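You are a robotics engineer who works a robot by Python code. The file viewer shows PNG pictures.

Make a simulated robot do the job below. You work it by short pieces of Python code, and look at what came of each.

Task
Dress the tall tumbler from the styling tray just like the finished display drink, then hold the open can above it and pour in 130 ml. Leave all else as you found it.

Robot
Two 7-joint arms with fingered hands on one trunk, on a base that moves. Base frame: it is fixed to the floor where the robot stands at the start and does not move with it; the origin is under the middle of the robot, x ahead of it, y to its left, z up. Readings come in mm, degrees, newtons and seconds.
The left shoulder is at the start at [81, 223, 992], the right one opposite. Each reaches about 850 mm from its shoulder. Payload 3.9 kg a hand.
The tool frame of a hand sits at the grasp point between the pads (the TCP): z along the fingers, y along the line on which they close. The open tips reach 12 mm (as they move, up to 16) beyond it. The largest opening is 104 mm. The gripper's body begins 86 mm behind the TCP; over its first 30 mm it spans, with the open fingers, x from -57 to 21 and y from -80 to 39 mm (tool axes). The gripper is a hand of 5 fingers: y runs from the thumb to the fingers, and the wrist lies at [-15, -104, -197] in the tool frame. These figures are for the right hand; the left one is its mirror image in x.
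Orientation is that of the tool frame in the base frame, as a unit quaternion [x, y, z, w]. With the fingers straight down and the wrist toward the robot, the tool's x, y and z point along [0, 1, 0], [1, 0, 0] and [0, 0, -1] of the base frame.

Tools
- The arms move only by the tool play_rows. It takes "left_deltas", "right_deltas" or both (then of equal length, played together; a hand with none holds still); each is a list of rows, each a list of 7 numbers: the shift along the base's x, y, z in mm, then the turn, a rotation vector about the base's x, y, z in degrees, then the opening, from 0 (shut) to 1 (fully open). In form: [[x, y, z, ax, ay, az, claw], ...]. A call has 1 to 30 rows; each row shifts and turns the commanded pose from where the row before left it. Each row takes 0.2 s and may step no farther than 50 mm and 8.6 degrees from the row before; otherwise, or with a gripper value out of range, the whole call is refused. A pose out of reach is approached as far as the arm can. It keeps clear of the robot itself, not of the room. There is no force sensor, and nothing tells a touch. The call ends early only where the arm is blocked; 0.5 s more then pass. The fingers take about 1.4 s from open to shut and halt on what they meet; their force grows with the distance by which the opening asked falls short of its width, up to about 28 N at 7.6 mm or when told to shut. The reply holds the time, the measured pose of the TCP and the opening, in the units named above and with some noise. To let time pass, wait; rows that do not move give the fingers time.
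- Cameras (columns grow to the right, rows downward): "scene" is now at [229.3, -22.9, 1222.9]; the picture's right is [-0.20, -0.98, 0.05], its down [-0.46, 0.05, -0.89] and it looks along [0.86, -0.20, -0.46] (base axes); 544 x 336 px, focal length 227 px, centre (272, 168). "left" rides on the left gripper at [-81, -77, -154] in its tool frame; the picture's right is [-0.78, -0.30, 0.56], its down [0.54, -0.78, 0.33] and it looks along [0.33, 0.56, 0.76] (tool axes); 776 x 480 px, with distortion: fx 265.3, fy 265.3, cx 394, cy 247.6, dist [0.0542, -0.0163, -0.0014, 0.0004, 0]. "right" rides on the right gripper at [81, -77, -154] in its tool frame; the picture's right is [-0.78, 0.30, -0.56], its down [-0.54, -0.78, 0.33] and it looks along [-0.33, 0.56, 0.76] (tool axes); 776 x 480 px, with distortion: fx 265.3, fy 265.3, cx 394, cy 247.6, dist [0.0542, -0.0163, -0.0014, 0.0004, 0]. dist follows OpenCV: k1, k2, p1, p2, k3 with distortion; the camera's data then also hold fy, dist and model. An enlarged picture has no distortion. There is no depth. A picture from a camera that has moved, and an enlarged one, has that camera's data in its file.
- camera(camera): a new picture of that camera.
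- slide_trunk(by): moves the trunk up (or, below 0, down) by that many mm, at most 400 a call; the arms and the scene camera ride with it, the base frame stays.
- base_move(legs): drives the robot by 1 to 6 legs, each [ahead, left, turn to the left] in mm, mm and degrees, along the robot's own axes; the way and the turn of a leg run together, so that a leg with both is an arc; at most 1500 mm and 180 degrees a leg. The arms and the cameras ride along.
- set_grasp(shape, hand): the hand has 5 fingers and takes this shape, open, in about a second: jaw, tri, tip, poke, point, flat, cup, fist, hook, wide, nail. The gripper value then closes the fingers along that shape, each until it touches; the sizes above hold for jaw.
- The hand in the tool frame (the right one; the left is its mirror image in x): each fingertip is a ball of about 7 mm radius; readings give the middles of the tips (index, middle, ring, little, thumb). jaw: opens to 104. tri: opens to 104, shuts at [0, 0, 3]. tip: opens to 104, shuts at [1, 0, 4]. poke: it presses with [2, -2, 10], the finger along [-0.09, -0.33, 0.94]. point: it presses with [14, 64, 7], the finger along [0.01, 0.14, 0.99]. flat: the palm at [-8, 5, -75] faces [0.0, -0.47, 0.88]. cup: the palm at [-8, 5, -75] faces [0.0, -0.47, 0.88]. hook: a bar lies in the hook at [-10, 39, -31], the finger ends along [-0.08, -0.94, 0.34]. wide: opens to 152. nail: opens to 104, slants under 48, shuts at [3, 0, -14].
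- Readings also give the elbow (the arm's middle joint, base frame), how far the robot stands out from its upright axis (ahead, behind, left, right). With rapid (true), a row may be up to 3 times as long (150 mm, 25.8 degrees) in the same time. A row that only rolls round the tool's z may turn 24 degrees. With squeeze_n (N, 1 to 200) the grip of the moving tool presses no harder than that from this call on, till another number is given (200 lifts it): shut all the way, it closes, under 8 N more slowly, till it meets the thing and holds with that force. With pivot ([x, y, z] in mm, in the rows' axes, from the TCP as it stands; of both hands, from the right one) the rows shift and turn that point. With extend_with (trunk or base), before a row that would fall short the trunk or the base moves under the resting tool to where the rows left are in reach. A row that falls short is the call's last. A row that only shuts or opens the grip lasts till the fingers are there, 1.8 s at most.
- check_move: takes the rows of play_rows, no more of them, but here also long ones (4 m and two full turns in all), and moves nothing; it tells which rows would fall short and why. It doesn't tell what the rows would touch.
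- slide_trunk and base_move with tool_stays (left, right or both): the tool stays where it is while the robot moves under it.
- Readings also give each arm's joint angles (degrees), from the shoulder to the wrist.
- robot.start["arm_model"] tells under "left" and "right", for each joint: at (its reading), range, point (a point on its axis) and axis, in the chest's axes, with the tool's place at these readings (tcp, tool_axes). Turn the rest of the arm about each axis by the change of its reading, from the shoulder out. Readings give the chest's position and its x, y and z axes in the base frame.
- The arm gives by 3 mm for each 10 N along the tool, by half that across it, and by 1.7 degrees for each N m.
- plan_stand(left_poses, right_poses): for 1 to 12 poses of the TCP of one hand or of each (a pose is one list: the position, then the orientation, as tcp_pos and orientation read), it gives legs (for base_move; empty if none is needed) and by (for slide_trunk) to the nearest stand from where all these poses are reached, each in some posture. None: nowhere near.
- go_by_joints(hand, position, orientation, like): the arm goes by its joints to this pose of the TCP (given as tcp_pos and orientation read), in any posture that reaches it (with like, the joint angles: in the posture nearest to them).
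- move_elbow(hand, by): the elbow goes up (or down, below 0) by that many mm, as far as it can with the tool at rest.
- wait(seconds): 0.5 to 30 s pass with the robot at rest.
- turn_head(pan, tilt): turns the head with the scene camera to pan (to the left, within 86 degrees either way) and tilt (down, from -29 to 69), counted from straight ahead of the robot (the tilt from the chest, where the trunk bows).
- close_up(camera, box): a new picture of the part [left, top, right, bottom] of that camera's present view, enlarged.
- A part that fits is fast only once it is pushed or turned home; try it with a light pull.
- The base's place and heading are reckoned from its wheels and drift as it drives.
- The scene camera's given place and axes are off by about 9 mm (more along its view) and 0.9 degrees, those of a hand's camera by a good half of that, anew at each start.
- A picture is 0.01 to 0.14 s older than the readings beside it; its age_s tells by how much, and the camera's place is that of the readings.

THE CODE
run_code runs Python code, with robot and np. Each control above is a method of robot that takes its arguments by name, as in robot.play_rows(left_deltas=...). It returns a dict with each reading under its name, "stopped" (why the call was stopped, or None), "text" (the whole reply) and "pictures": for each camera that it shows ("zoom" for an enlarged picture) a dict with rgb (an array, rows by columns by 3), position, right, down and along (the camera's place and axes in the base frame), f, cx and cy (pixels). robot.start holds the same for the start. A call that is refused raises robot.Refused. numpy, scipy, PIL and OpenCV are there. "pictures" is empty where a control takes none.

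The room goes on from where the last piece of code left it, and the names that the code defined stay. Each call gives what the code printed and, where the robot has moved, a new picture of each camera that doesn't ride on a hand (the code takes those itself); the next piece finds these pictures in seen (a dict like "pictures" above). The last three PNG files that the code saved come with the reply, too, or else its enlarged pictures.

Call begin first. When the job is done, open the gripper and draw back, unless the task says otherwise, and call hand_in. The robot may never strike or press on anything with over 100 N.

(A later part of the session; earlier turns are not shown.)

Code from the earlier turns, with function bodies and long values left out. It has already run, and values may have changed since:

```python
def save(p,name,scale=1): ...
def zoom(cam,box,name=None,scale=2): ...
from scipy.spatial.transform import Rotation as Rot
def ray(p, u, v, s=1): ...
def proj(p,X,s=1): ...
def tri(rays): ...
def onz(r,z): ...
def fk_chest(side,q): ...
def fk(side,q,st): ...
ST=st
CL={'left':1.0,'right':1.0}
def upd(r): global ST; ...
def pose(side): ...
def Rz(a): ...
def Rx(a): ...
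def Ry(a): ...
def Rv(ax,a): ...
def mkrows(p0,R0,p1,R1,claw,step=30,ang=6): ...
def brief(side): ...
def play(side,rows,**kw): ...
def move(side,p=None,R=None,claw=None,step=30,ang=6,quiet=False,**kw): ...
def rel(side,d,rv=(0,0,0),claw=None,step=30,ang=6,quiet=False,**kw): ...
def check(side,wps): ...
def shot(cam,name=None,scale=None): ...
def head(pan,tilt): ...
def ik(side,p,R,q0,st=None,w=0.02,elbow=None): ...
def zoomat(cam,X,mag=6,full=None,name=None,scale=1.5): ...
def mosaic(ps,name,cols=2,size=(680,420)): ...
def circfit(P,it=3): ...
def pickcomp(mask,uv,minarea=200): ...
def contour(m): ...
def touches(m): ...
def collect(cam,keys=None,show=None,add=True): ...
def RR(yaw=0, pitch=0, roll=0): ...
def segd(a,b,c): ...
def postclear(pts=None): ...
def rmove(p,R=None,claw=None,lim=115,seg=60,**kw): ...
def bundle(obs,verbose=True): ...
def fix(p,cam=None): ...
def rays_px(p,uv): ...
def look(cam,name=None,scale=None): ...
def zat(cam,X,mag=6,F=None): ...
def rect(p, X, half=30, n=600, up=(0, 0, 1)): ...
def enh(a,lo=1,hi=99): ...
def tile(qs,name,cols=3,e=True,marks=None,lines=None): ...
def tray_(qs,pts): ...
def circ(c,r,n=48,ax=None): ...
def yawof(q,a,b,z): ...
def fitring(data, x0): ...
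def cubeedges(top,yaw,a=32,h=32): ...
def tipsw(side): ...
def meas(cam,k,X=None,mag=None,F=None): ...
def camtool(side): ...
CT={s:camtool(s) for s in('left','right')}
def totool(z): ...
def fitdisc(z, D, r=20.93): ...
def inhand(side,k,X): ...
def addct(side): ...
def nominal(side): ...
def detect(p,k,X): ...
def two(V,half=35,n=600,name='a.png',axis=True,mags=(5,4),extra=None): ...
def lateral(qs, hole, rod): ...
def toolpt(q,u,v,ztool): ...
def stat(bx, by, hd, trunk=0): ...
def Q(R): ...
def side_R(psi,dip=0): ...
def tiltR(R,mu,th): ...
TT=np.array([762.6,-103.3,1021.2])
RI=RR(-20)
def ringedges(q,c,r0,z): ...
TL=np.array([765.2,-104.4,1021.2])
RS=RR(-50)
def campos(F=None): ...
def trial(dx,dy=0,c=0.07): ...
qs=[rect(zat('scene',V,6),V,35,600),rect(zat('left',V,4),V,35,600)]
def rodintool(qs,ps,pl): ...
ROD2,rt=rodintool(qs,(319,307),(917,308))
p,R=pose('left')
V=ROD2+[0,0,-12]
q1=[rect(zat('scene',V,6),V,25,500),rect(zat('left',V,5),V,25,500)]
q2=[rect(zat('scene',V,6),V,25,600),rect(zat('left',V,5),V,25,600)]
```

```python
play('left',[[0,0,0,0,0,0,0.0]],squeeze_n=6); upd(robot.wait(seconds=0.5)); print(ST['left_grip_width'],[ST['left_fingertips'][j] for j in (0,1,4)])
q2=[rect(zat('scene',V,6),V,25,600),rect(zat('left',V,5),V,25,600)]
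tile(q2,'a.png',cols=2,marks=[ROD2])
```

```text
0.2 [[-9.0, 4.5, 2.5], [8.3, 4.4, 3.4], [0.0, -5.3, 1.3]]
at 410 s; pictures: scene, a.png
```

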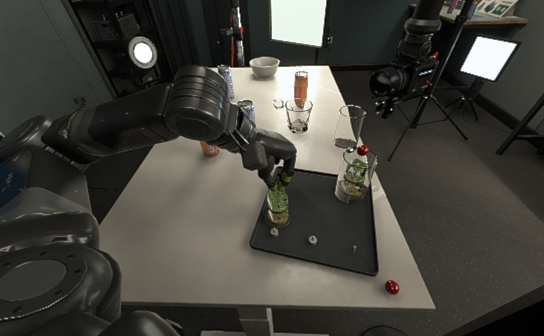

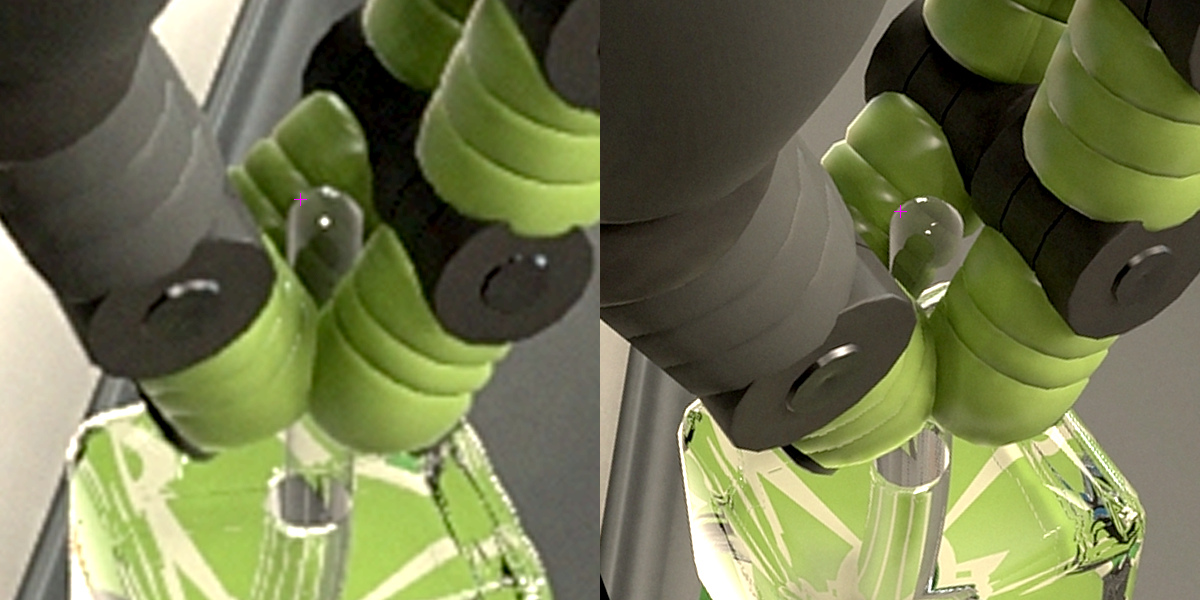

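```python
W=ROD2-[0,0,60]
qa=[rect(zat('scene',W,3),W,80,450)]; qb=[rect(zat('left',V,4),V,25,450)]
rel('left',[0,0,8],step=2); print([ST['left_fingertips'][j] for j in (0,1,4)],ST['left_grip_width'])
qa+=[rect(zat('scene',W,3),W,80,450)]; qb+=[rect(zat('left',V+[0,0,8],4),V+[0,0,8],25,450)]
upd(robot.wait(seconds=2)); print([ST['left_fingertips'][j] for j in (0,1,4)],ST['left_grip_width'])
qa+=[rect(zat('scene',W,3),W,80,450)]; qb+=[rect(zat('left',V+[0,0,8],4),V+[0,0,8],25,450)]
tile(qa+qb,'a.png',cols=3)
```

```text
left t 411.1 tcp [ 460.1   90.2 1024.8] q [0.94, 0.342, -0.001, -0.002] w 0.2 elbow [409.4, 463.7, 1121.9] J [66.8, 75.7, -41.9, 141.0, 78.6, -81.8, 42.3] stop None
[[-7.1, 4.5, 3.3], [9.5, 5.1, 2.7], [-1.5, -4.8, 2.3]] 0.2
[[-8.2, 3.2, 2.3], [9.3, 1.9, 2.1], [-0.1, -1.9, 0.7]] 0.2
at 413 s; pictures: scene, a.png
```

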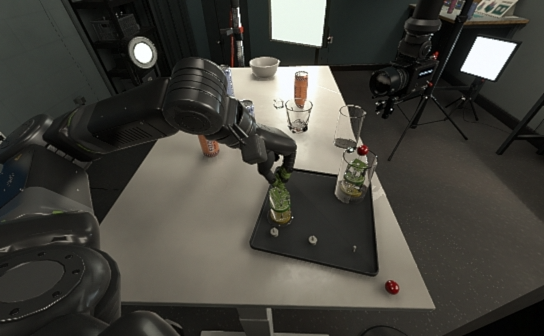

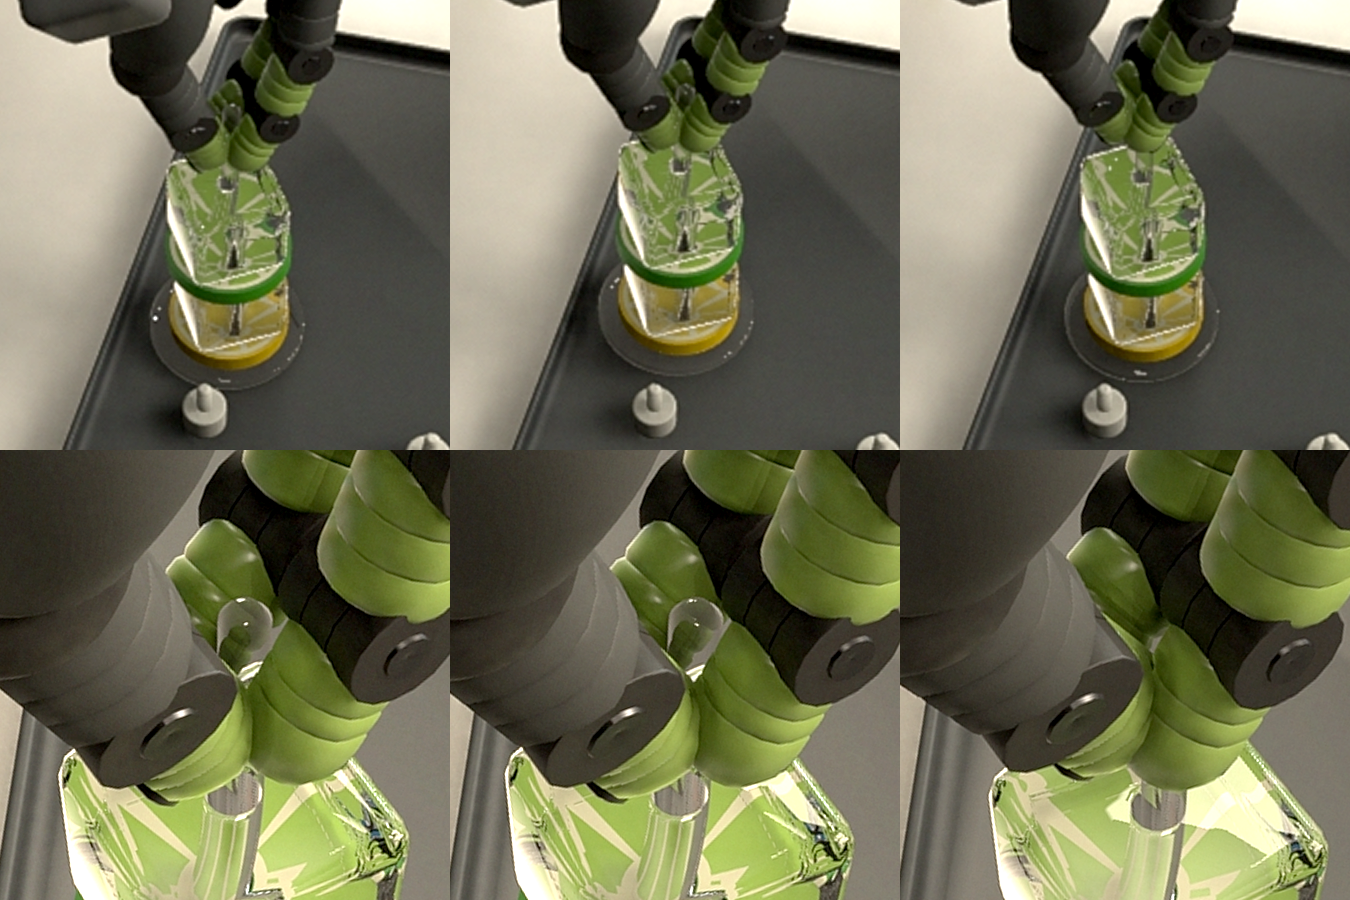

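```python
rel('left',[0,0,22],step=3)
play('left',[[0,0,0,0,0,0,0.25]]); 
rel('left',[0,0,25],step=8)
upd(robot.set_grasp(shape='tip',hand='left')); CL['left']=1.0
play('left',[[0,0,0,0,0,0,0.2]],squeeze_n=5); 
move('left',[463,84,1047],RS,step=8); upd(robot.wait(seconds=0.5)); print(ST['left_fingertips'])
V=np.array([463,84,1033.])
qs=[rect(zat('scene',V,6),V,35,600),rect(zat('left',V,4),V,35,600)]
tile(qs,'a.png',cols=2,marks=[*tipsw('left')[[0,4]],V-[0,0,2.6]])
```

```text
left t 415.1 tcp [ 458.5   90.3 1046.8] q [0.94, 0.342, -0.001, -0.002] w 0.2 elbow [416.2, 456.8, 1121.9] J [70.4, 73.8, -40.1, 139.6, 82.2, -85.8, 42.2] stop None
left t 417.5 tcp [ 459.6   89.4 1073.1] q [0.94, 0.341, -0.002, -0.001] w 25.7 elbow [427.3, 444.1, 1127.1] J [74.8, 71.3, -38.4, 137.5, 85.8, -90.6, 42.2] stop None
left t 422.0 tcp [ 460.8   84.6 1044.5] q [0.939, 0.345, -0.001, -0.002] w 22.2 elbow [424.2, 446.4, 1120.3] J [70.3, 72.3, -40.4, 139.1, 80.9, -86.8, 43.0] stop None
[[-0.2, 17.3, 3.7], [8.9, -3.8, -46.5], [24.7, -7.1, -55.7], [35.7, -8.2, -61.1], [-0.5, -19.3, 3.4]]
at 422 s; pictures: scene, a.png
```

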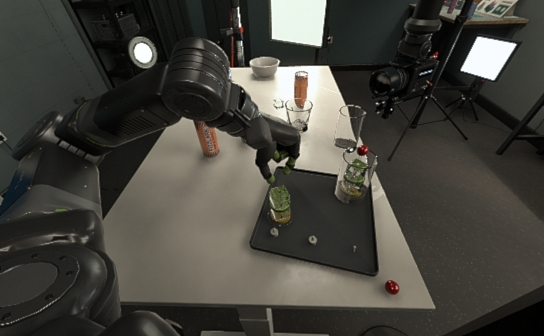

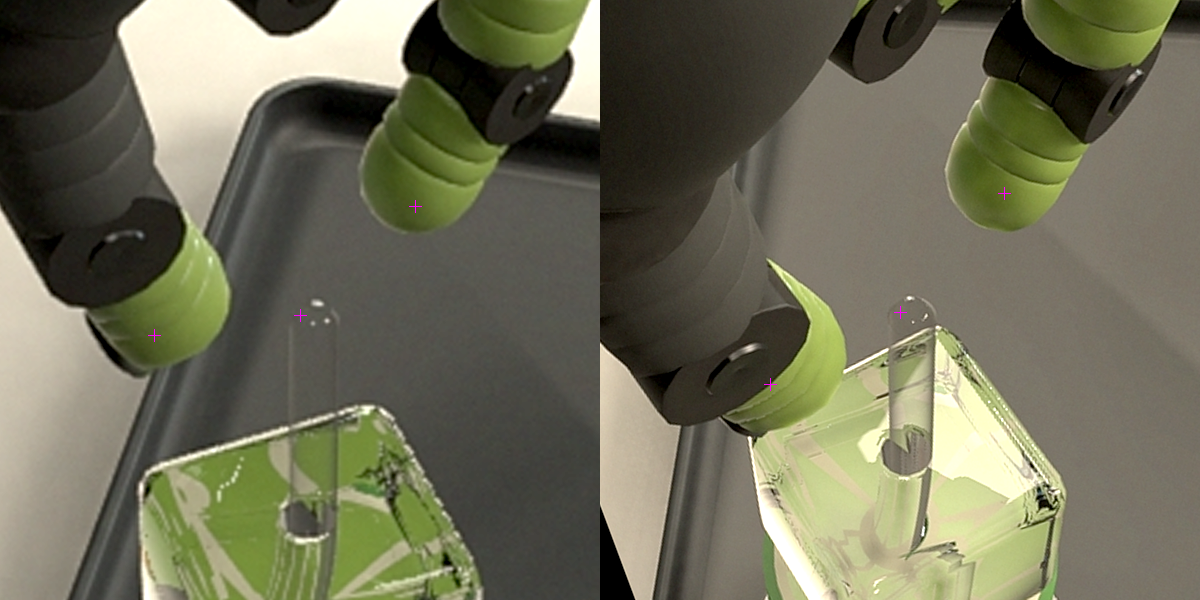

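```python
ROD2,rt=rodintool(qs,(315,308),(912,306)); print(rt)
p,R=pose('left')
rel('left',R@[rt[0]+1.2,rt[1]+0.3,0],step=5)
rel('left',[0,0,-(rt[2]-3.5+18)],step=5); upd(robot.wait(seconds=0.5))
V=ROD2+[0,0,-10]
qs=[rect(zat('scene',V,6),V,22,600),rect(zat('left',V,5),V,22,600)]
tile(qs,'a.png',cols=2,marks=[ROD2])
```

```text
[ 464.4   82.4 1030.4] [-0.7  0.3  1.4] [0.7 0.2 0.5]
[ 0.1  4.3 16.6]
left t 423.1 tcp [ 466.    79.7 1043.9] q [0.939, 0.345, -0.002, -0.002] w 22.2 elbow [424.9, 445.6, 1116.3] J [70.4, 71.3, -40.7, 138.2, 80.3, -87.1, 42.7] stop None
left t 424.8 tcp [ 466.    82.1 1014.8] q [0.939, 0.345, -0.001, -0.002] w 22.2 elbow [417.6, 455.5, 1108.9] J [65.0, 73.8, -42.6, 140.1, 75.4, -81.8, 42.8] stop None
at 425 s; pictures: scene, a.png
```

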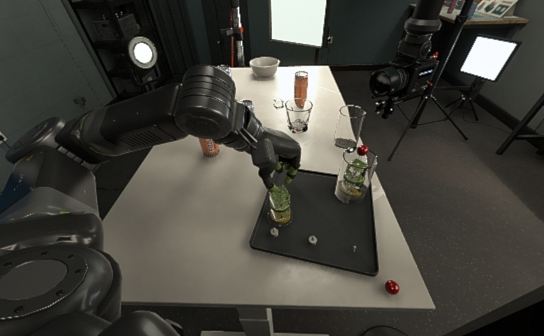

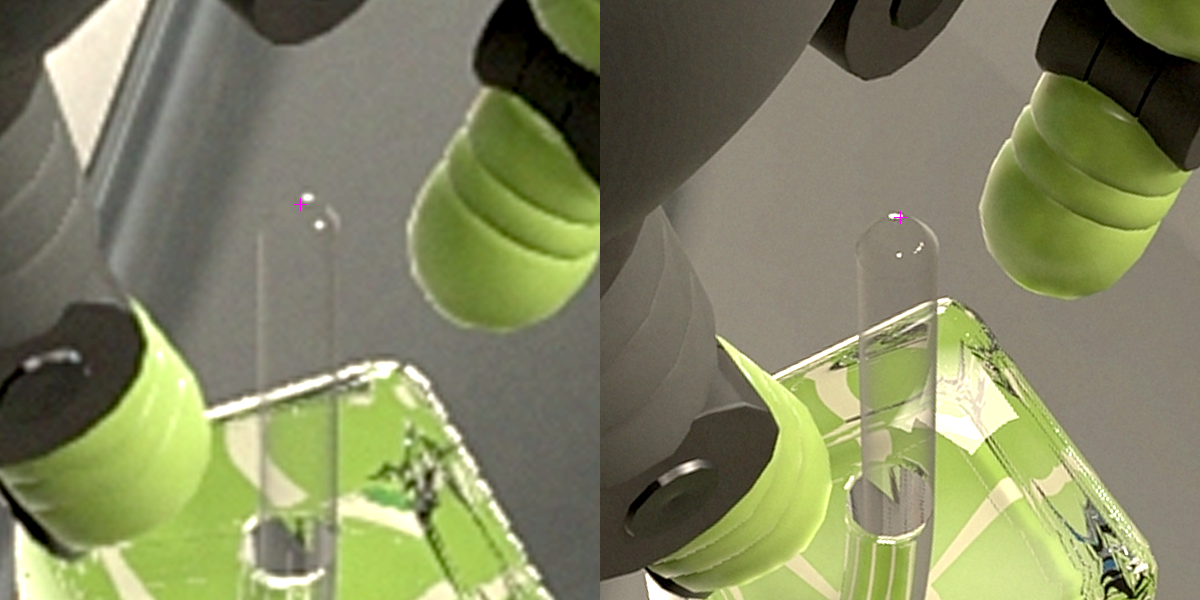

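```python
X,rt=rodintool(qs,(300,205),(898,226)); print(rt)
p,R=pose('left')
if abs(rt[0]+1.1)>0.5:
    rel('left',R@[rt[0]+1.1,0,0],step=5); upd(robot.wait(seconds=0.5))
play('left',[[0,0,0,0,0,0,0.14]],squeeze_n=5); upd(robot.wait(seconds=0.5))
q1=[rect(zat('scene',V,6),V,22,500),rect(zat('left',V,5),V,22,500)]
play('left',[[0,0,0,0,0,0,0.0]],squeeze_n=5); print(ST['left_grip_width'],[ST['left_fingertips'][j] for j in (0,4)])
upd(robot.wait(seconds=0.5)); print(ST['left_grip_width'],[ST['left_fingertips'][j] for j in (0,4)])
q2=[rect(zat('scene',V,6),V,22,500),rect(zat('left',V,5),V,22,500)]
tile(q1+q2,'a.png',cols=2,marks=[ROD2])
```

```text
[ 464.3   82.4 1030.4] [0.2 0.1 0.4] [0.3 0.1 0.3]
[ -1.4  -0.8 -13.6]
0.2 [[-0.3, 6.8, 4.8], [-0.6, -8.8, 2.7]]
0.2 [[-1.5, 6.3, 4.6], [0.0, -9.5, 2.3]]
at 429 s; pictures: scene, a.png
```

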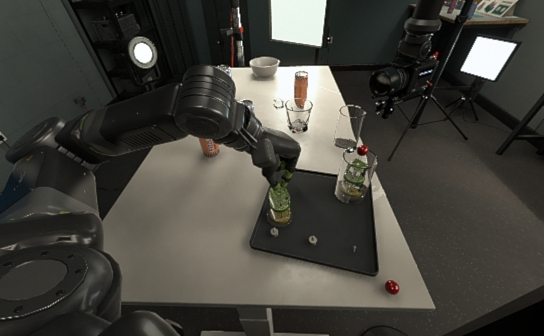

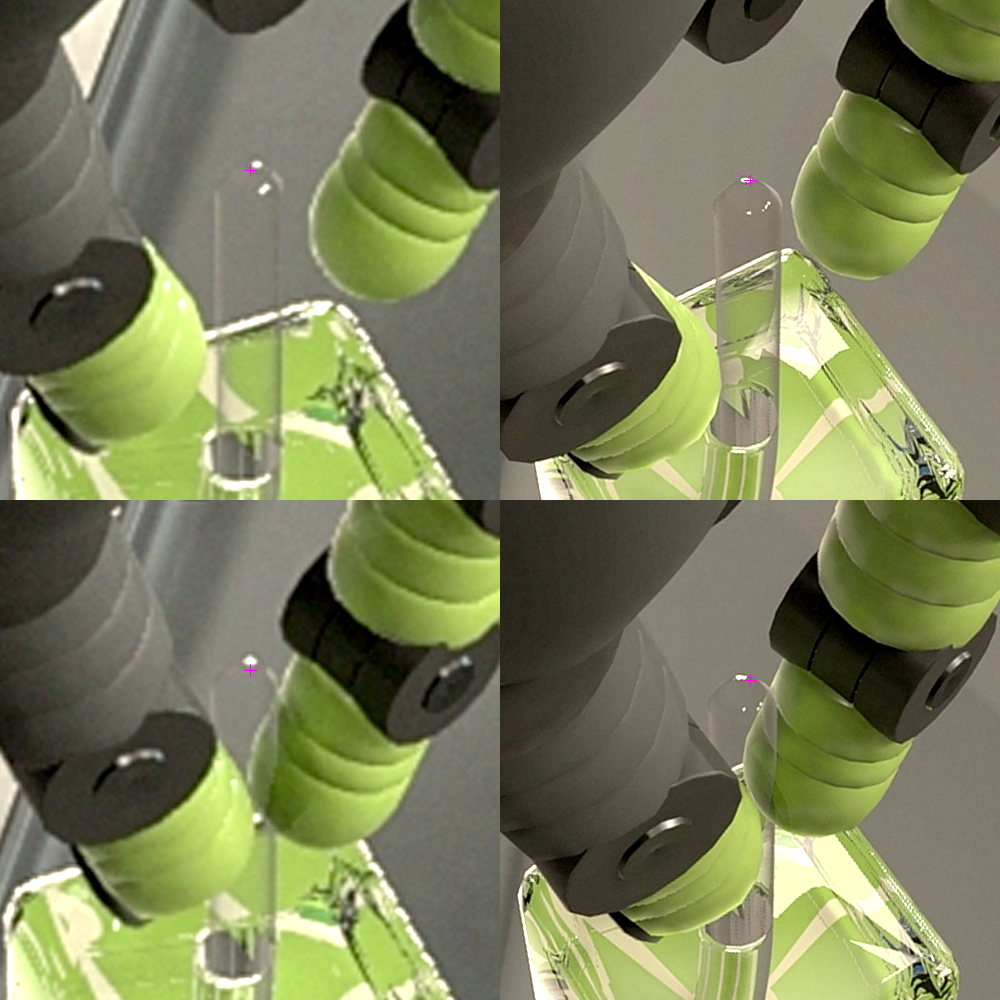

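```python
def toolzoom(Xt=(0,0,-5),mag=5,half=22,n=450):
    # view of a point fixed in the left tool frame, free of pose noise
    F=look('left'); Rc=np.array([F['right'],F['down'],F['along']]).T; t,Rt_=CT['left']
    X=F['position']+Rc@Rt_.T@(np.array(Xt,float)-t)
    z=totool(zat('left',X,mag,F))
    return rect(z,np.array(Xt,float),half,n,up=(0,0,-1))
T=[toolzoom()]
rel('left',[0,0,6],step=2); T.append(toolzoom()); print(ST['t'],[ST['left_fingertips'][j] for j in (0,4)])
for i in range(3):
    upd(robot.wait(seconds=2)); T.append(toolzoom()); print(ST['t'],[ST['left_fingertips'][j] for j in (0,4)])
W=ROD2-[0,0,60]
T.append(rect(zat('scene',W,3),W,80,450))
tile(T,'a.png',cols=3)
```

```text
left t 429.9 tcp [ 466.3   82.6 1020.4] q [0.939, 0.345, -0.002, -0.002] w 0.2 elbow [416.5, 453.7, 1113.5] J [65.9, 73.3, -42.2, 139.8, 76.3, -82.8, 42.8] stop None
429.9 [[-1.0, 6.7, 4.9], [0.0, -9.5, 2.3]]
431.9 [[-1.0, 6.7, 4.9], [0.0, -9.5, 2.3]]
433.9 [[-1.0, 6.7, 4.9], [0.0, -9.5, 2.3]]
435.9 [[-1.0, 6.7, 4.9], [0.0, -9.5, 2.3]]
at 436 s; pictures: scene, a.png
```

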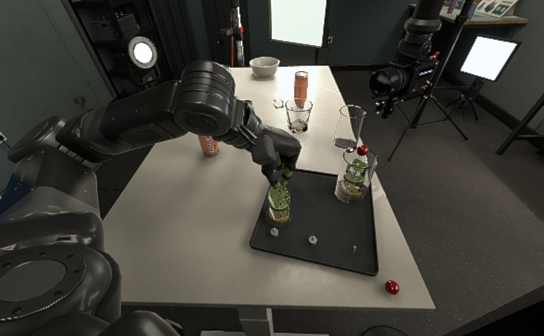

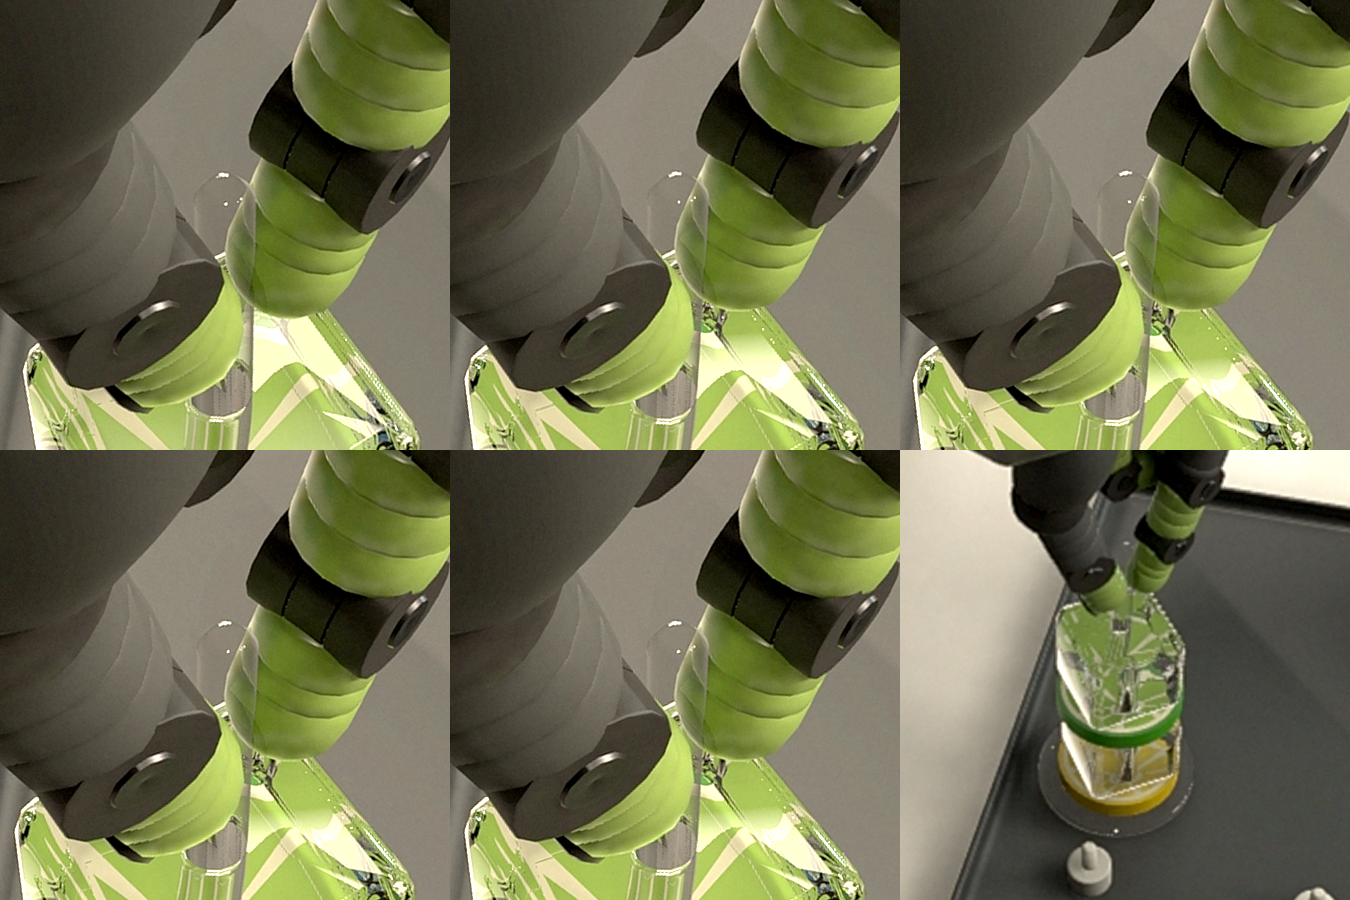

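```python
rel('left',[0,0,10],step=2); upd(robot.wait(seconds=1))
p,R=pose('left'); print([ST['left_fingertips'][j] for j in (0,4)])
tipw=p+R@[-1,-1,-13.6]; W=tipw-[0,0,60]
qs=[rect(zat('scene',W,3),W,75,650),rect(zat('left',W,2.5),W,75,650)]
tile(qs,'a.png',cols=2,lines=[np.array([tipw+[0,0,h] for h in np.arange(-124,1,4.)]),circ(tipw-[0,0,120],30)])
save(toolzoom(),'b.png')
```

```text
left t 437.4 tcp [ 465.4   82.6 1030.9] q [0.939, 0.345, -0.001, -0.002] w 0.2 elbow [419.7, 451.9, 1114.3] J [67.6, 72.5, -41.3, 139.2, 78.0, -84.6, 42.7] stop None
[[-2.0, 6.0, 3.7], [0.0, -9.5, 2.3]]
at 438 s; pictures: scene, a.png, b.png
```

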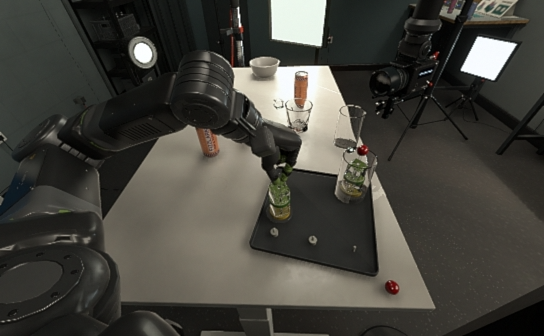

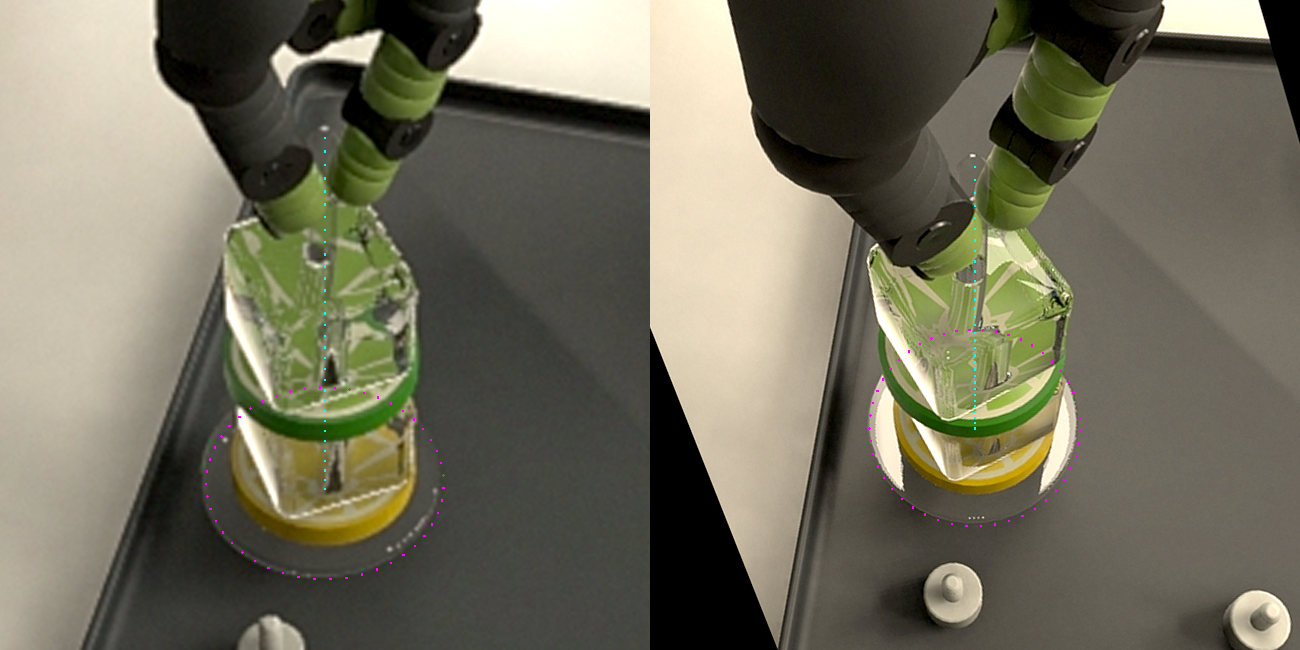

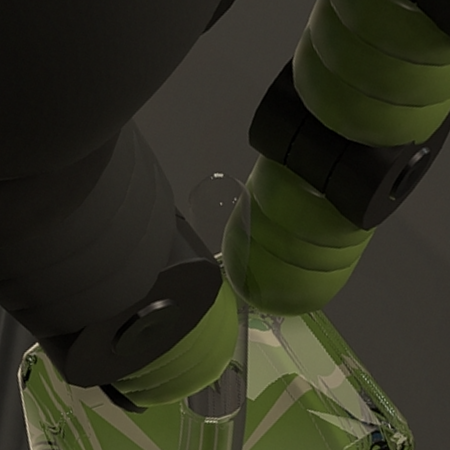

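```python
def smooth(side,p1,R1=None,T=None,vmax=12,quiet=False,**kw):
    # rows with a smooth start and stop; vmax in mm per row
    p0,R0=pose(side); R1=R0 if R1 is None else R1
    dp=np.array(p1,float)-p0; rv=np.degrees(Rot.from_matrix(R1@R0.T).as_rotvec())
    n=T or int(np.clip(np.ceil(1.57*max(np.linalg.norm(dp)/vmax,np.linalg.norm(rv)/(vmax/4))),3,30))
    s=np.diff((1-np.cos(np.linspace(0,np.pi,n+1)))/2)
    ok=play(side,[[*map(float,dp*k),*map(float,rv*k),CL[side]] for k in s],**kw)
    if not quiet: brief(side)
    return ok
T=[toolzoom()]
p,R=pose('left')
for tgt in ([520,55,1024],[560,30,1024],[520,55,1034],[560,30,1024]):
    smooth('left',tgt,RR(-45),quiet=True); T.append(toolzoom()); print(ST['t'],ST['left_tcp_pos'],[ST['left_fingertips'][j] for j in (0,4)])
tile(T,'a.png',cols=3)
```

```text
440.6 [520.7, 53.8, 1024.2] [[-2.0, 6.0, 3.7], [0.0, -9.5, 2.3]]
443.2 [559.9, 31.2, 1024.3] [[-1.2, 5.8, 4.4], [-0.5, -9.7, 3.1]]
444.8 [519.0, 54.4, 1034.0] [[-1.2, 5.8, 4.4], [-0.5, -9.7, 3.1]]
446.5 [559.9, 30.5, 1024.7] [[-1.8, 6.4, 3.3], [0.2, -8.8, 2.7]]
at 447 s; pictures: scene, a.png
```

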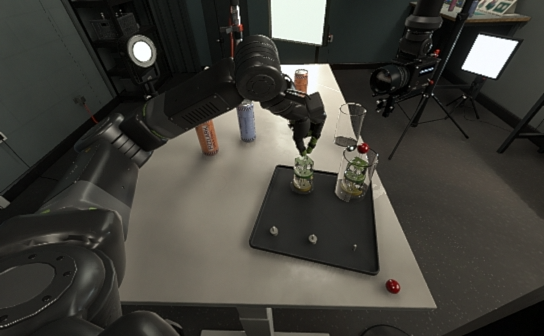

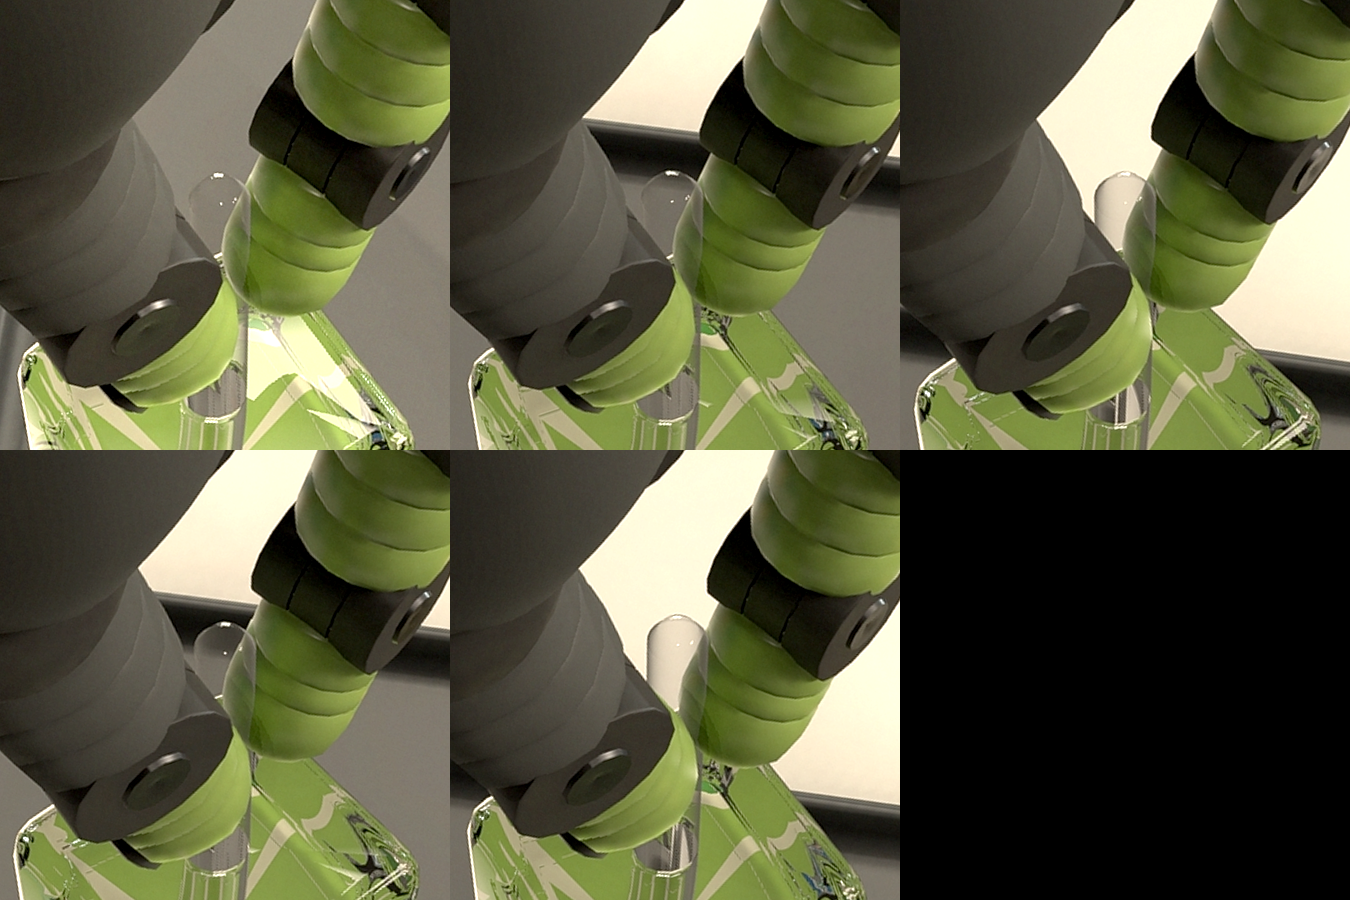

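```python
smooth('left',[575,20,1038],RR(-42),quiet=True)
smooth('left',[690,-40,1040],RR(-25),vmax=14,quiet=True); T=[toolzoom()]
smooth('left',[694,-43,1146],RI,vmax=16,quiet=True); T.append(toolzoom())
tg=np.r_[TL[:2],1143]-RI@[-1,-1,0]
smooth('left',tg,RI,vmax=14); T.append(toolzoom())
p,R=pose('left'); tipw=p+R@[-1,-1,-13.6]
tile(T,'b.png',cols=3)
W=TT+[0,0,15]
qs=[rect(zat('scene',W,6),W,55,650),rect(zat('left',W,3.5),W,55,650)]
tile(qs,'a.png',cols=2,e=False,lines=[circ(TT,34),circ(np.r_[TT[:2],tipw[2]-120],30)]); print(tipw)
```

```text
left t 456.7 tcp [ 766.7 -105.2 1142.2] q [0.819, 0.574, 0.001, 0.0] w 0.0 elbow [483.2, 142.7, 1205.9] J [101.4, 15.6, -56.5, 39.4, 48.1, -85.2, 26.2] stop None
[ 765.4 -105.8 1155.8]
at 457 s; pictures: scene, b.png, a.png
```

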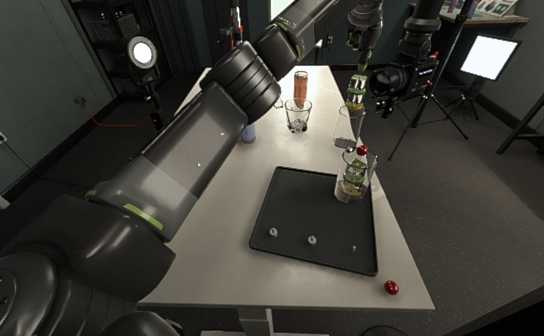

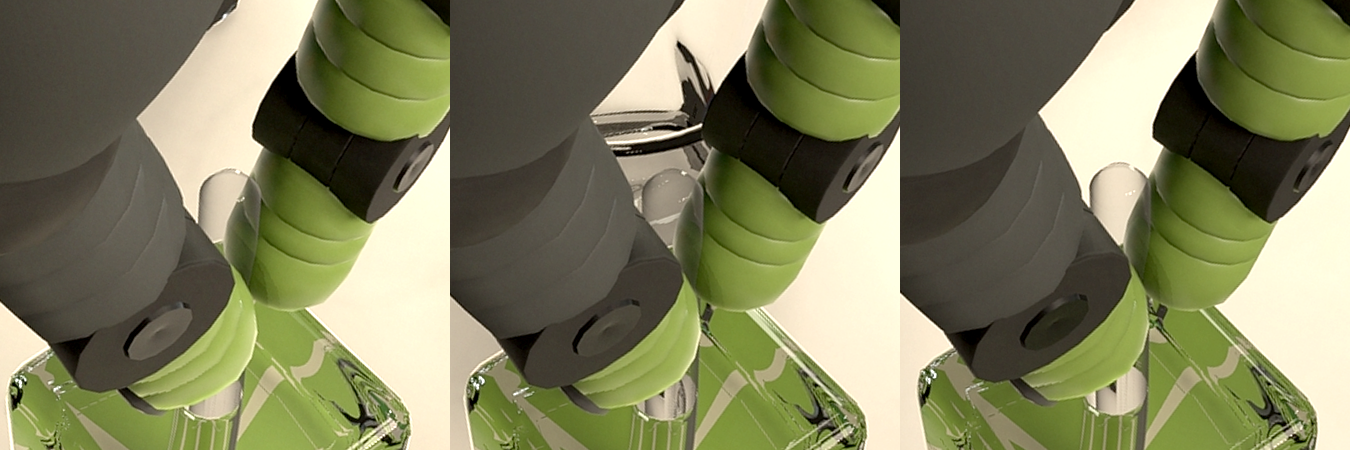

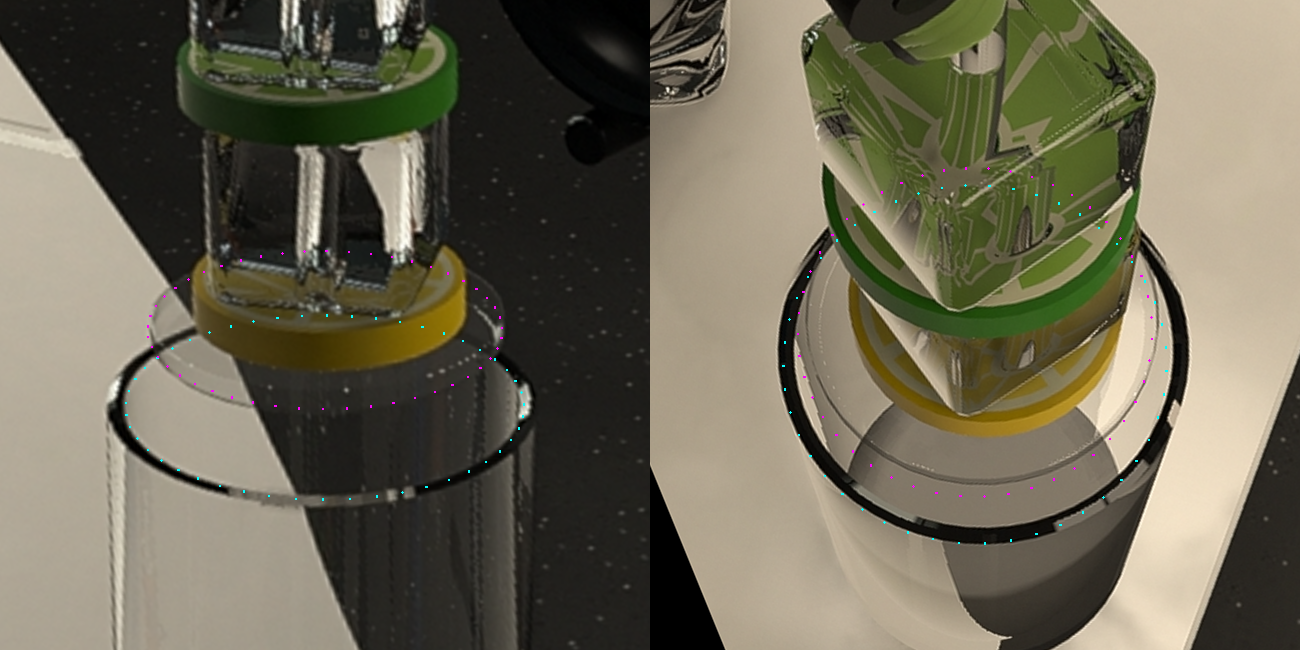

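```python
rel('left',[2.0,0.3,-3],step=2,quiet=True)
p,R=pose('left')
rows=[[0,0,-d,0,0,0,0.0] for d in (1.5,3,3,3,3,4,5,5,3,1.5)]
play('left',rows); brief('left'); print([ST['left_fingertips'][j] for j in (0,4)])
W=TT+[0,0,-5]
qs=[rect(zat('scene',W,5),W,65,600),rect(zat('left',W,3),W,65,600)]
tile(qs,'a.png',cols=2,e=False); tile([toolzoom()],'b.png')
```

```text
left t 459.8 tcp [ 768.  -104.1 1107.4] q [0.819, 0.574, 0.001, 0.0] w 0.0 elbow [490.3, 151.6, 1180.6] J [96.8, 17.8, -56.4, 44.5, 47.1, -83.8, 28.6] stop None
[[-0.6, 6.9, 4.6], [0.8, -8.8, 2.5]]
at 460 s; pictures: scene, a.png, b.png
```

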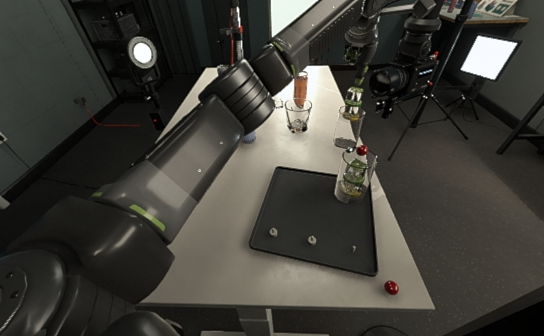

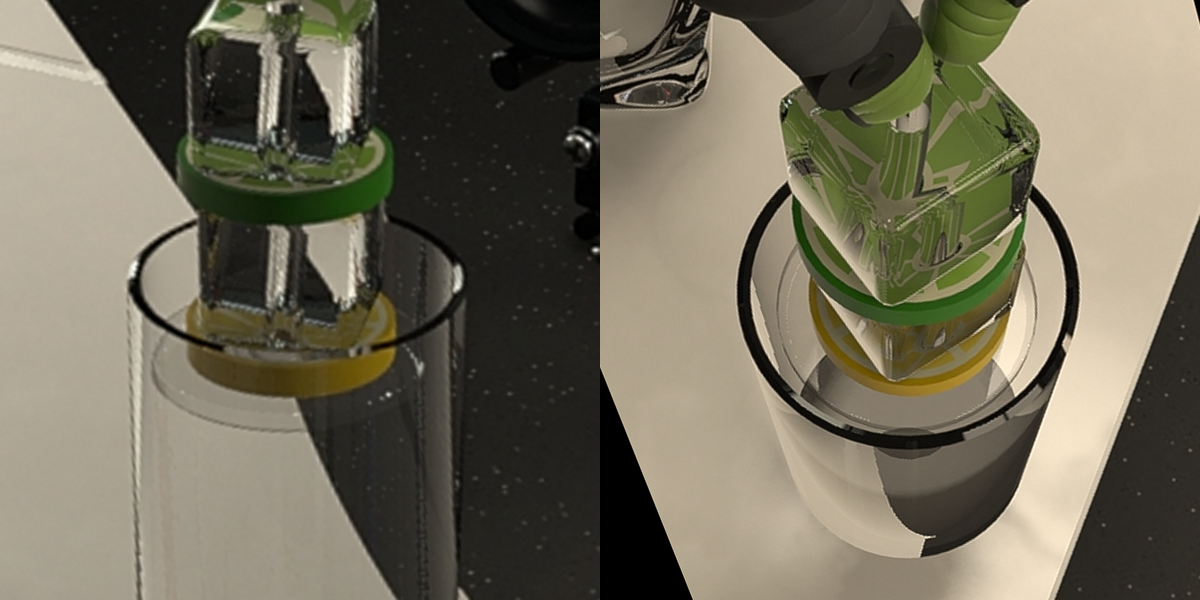

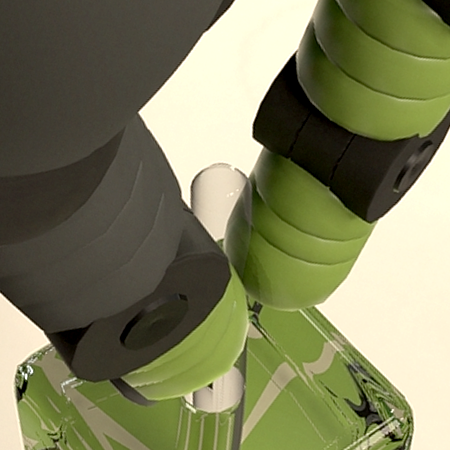

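```python
p,R=pose('left')
smooth('left',p+[-0.5,-1.2,-(p[2]-1035)],vmax=8)
T=[toolzoom()]; zs_=[]
def limez():
    z=zat('scene',TT-[0,0,50],6); q=rect(z,TT-[0,0,50],60,600); a=q['rgb'].astype(float)
    m=(a[...,1]>1.6*a[...,0])&(a[...,1]>1.6*a[...,2])&(a[...,1]>25); ys,xs=np.nonzero(m)
    return q,np.percentile(ys,50) if len(ys) else None
for i in range(6):
    q,y=limez(); print(ST['left_tcp_pos'],y,[ST['left_fingertips'][j] for j in (0,4)])
    if i and zs_ and abs(y-zs_[-1])<3.5 and pose('left')[0][2]<1030: break
    zs_.append(y)
    rel('left',[0,0,-2.2],quiet=True); T.append(toolzoom())
tile(T[-3:],'b.png',cols=3); tile([q],'a.png',e=False)
```

```text
left t 463.1 tcp [ 768.3 -104.8 1034.8] q [0.819, 0.574, 0.001, 0.0] w 0.0 elbow [496.3, 173.1, 1136.9] J [89.0, 21.4, -58.8, 52.2, 46.5, -79.4, 33.7] stop None
[768.3, -104.8, 1034.8] 325.0 [[-0.6, 6.9, 4.6], [0.8, -8.8, 2.5]]
[767.8, -105.0, 1032.7] 338.0 [[-1.4, 6.7, 4.6], [0.1, -7.4, 3.1]]
[768.3, -104.1, 1030.3] 351.0 [[-1.4, 6.7, 4.6], [-1.2, -7.7, 3.3]]
[768.2, -105.0, 1029.3] 357.0 [[-1.9, 6.3, 5.4], [0.3, -9.6, 2.7]]
[768.6, -103.6, 1025.2] 362.0 [[-1.9, 6.3, 5.4], [0.3, -9.6, 2.7]]
[766.9, -105.5, 1024.5] 355.0 [[-2.5, 2.4, 4.6], [-0.4, -5.7, 3.3]]
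at 467 s; pictures: scene, b.png, a.png
```

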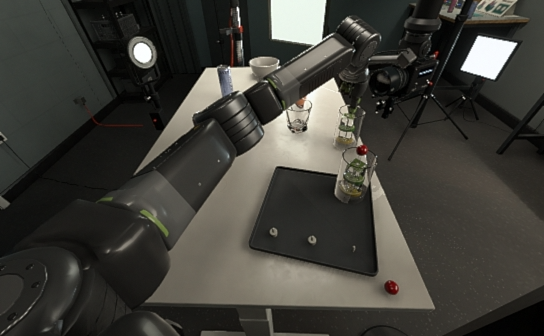

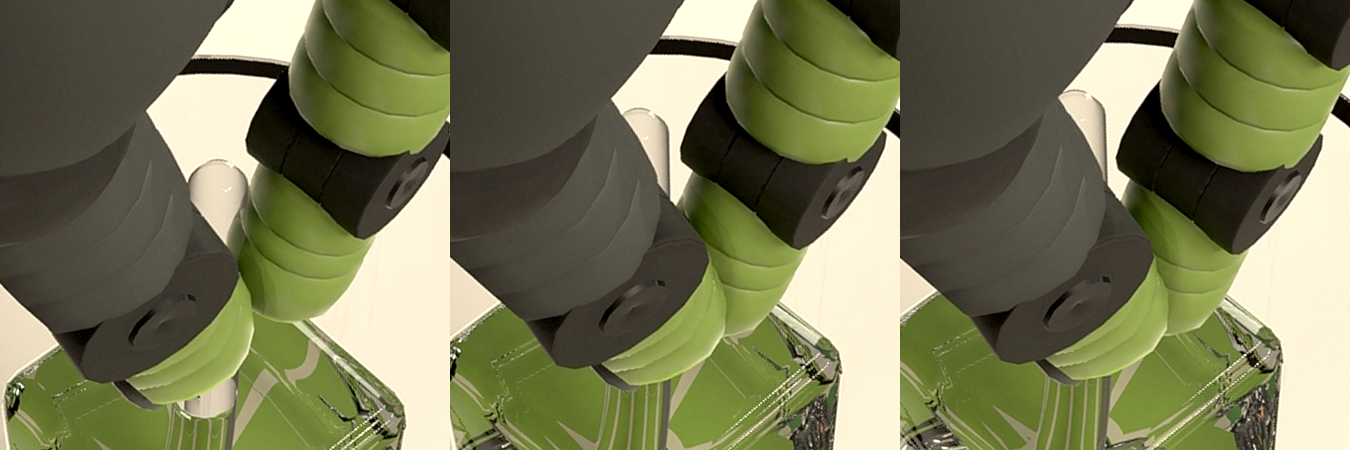

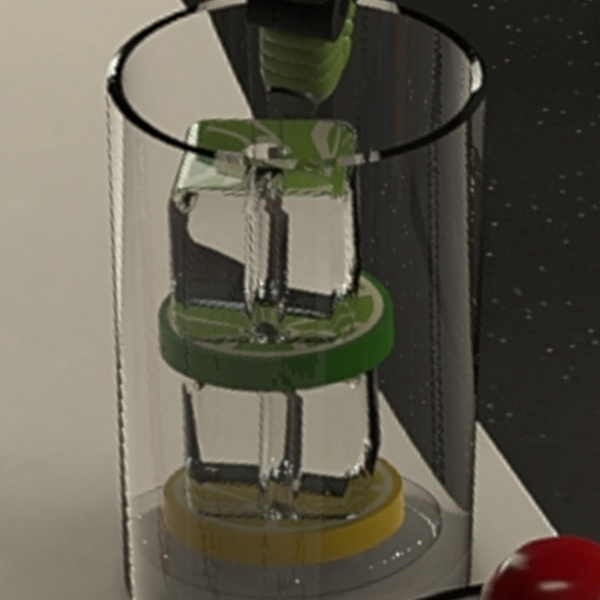

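```python
play('left',[[0,0,0,0,0,0,0.08],[0,0,0,0,0,0,0.18]]); upd(robot.wait(seconds=0.5))
rel('left',[0,0,60],step=6); upd(robot.wait(seconds=0.5))
W=TT+[0,0,-45]
qs=[rect(zat('scene',W,5),W,80,650),rect(zat('left',W+[0,0,20],2.5),W+[0,0,20],70,650)]
tile(qs,'a.png',cols=2,e=False,lines=[circ(TT,35.2)])
```

```text
left t 471.0 tcp [ 766.9 -104.6 1082.4] q [0.819, 0.574, 0.001, 0.0] w 16.4 elbow [494.2, 158.7, 1162.4] J [93.9, 19.3, -57.1, 47.9, 46.9, -82.6, 30.6] stop None
at 472 s; pictures: scene, a.png
```

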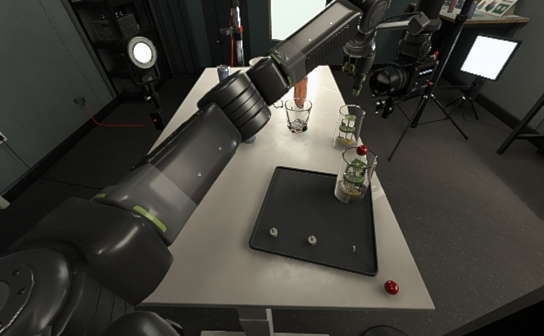

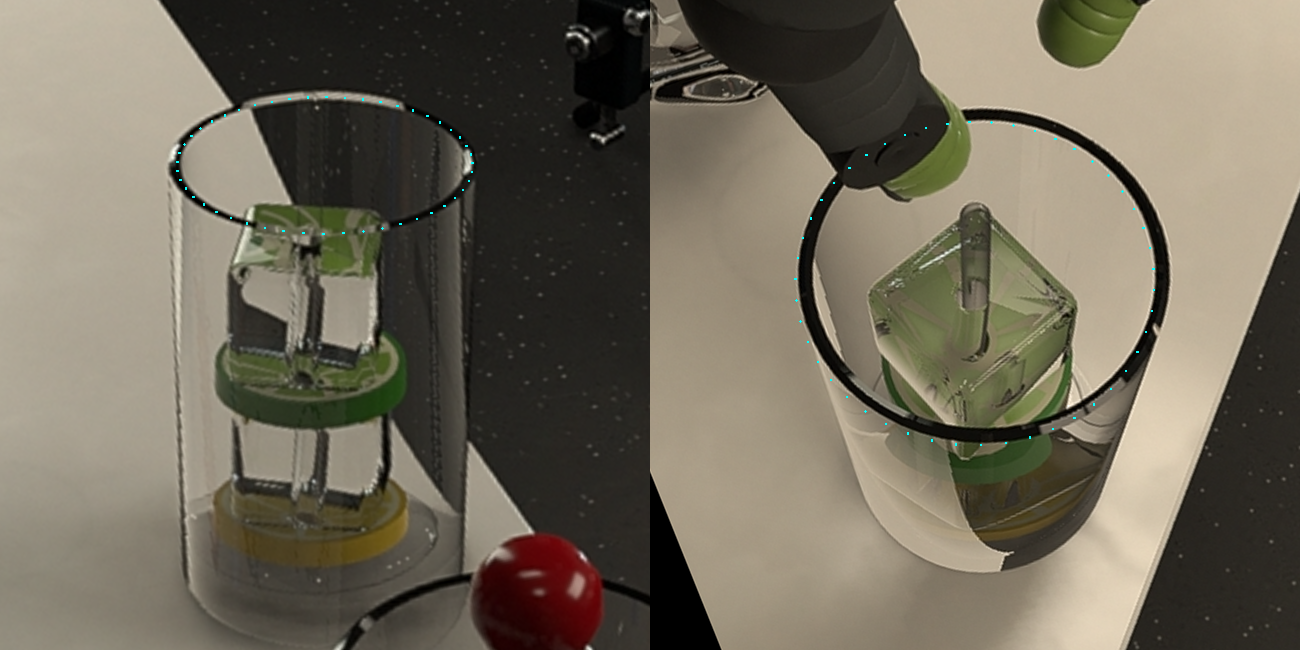

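```python
tipL=ray(qs[1],975-650,209)
move('left',[740,-90,1130],RI,step=20)
upd(robot.set_grasp(shape='tri',hand='left')); CL['left']=1.0
CH=np.array([326.6,-128,913.5]); RC=RR(-60)
move('left',[560,-40,1130],RR(-40),step=25,claw=0.42,squeeze_n=200)
move('left',[400,-80,1110],RC,step=25)
move('left',[CH[0],CH[1],1060],RC,step=20)
move('left',[CH[0],CH[1],960],RC,step=15)
upd(robot.wait(seconds=0.5))
zl,Dl=meas('left','cherry',CH); print(onz(Dl['ray'],CH[2]),Dl['r'],Dl['e'])
zs,Ds=meas('scene','cherry',CH)
if Ds: print(onz(Ds['ray'],CH[2]),Ds['r'],Ds['e'])
tile([rect(zl,CH,18,600),rect(zs,CH,18,600)],'a.png',cols=2)
```

```text
left t 472.6 tcp [ 740.8  -89.9 1129.7] q [0.821, 0.571, 0.0, 0.0] w 16.4 elbow [497.1, 179.7, 1181.5] J [97.3, 22.6, -57.2, 55.7, 50.0, -89.8, 33.0] stop None
left t 475.8 tcp [ 558.3  -38.7 1129.5] q [0.904, 0.427, 0.0, 0.001] w 43.4 elbow [499.1, 285.2, 1148.6] J [91.5, 41.3, -52.1, 106.4, 68.6, -101.6, 45.0] stop None
left t 477.6 tcp [ 399.7  -80.6 1111.6] q [0.966, 0.257, 0.0, 0.0] w 43.4 elbow [501.6, 240.9, 1160.5] J [93.9, 33.4, -54.6, 124.6, 78.3, -99.8, 55.1] stop None
left t 480.0 tcp [ 328.2 -128.4 1060.6] q [0.966, 0.258, 0.002, -0.001] w 43.4 elbow [497.1, 172.4, 1164.2] J [94.6, 21.6, -67.3, 128.8, 69.2, -97.5, 71.4] stop None
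left t 481.7 tcp [ 326.4 -126.5  959.2] q [0.966, 0.258, 0.001, -0.001] w 43.4 elbow [495.4, 184.3, 1097.2] J [83.0, 24.0, -78.8, 133.3, 51.7, -92.1, 73.4] stop None
[ 324.2 -126.7  913.5] 11.936468337298761 0.8029140488777535
[ 324.3 -130.1  913.5] 9.259573050912197 2.0013300063259423
at 482 s; pictures: scene, a.png
```

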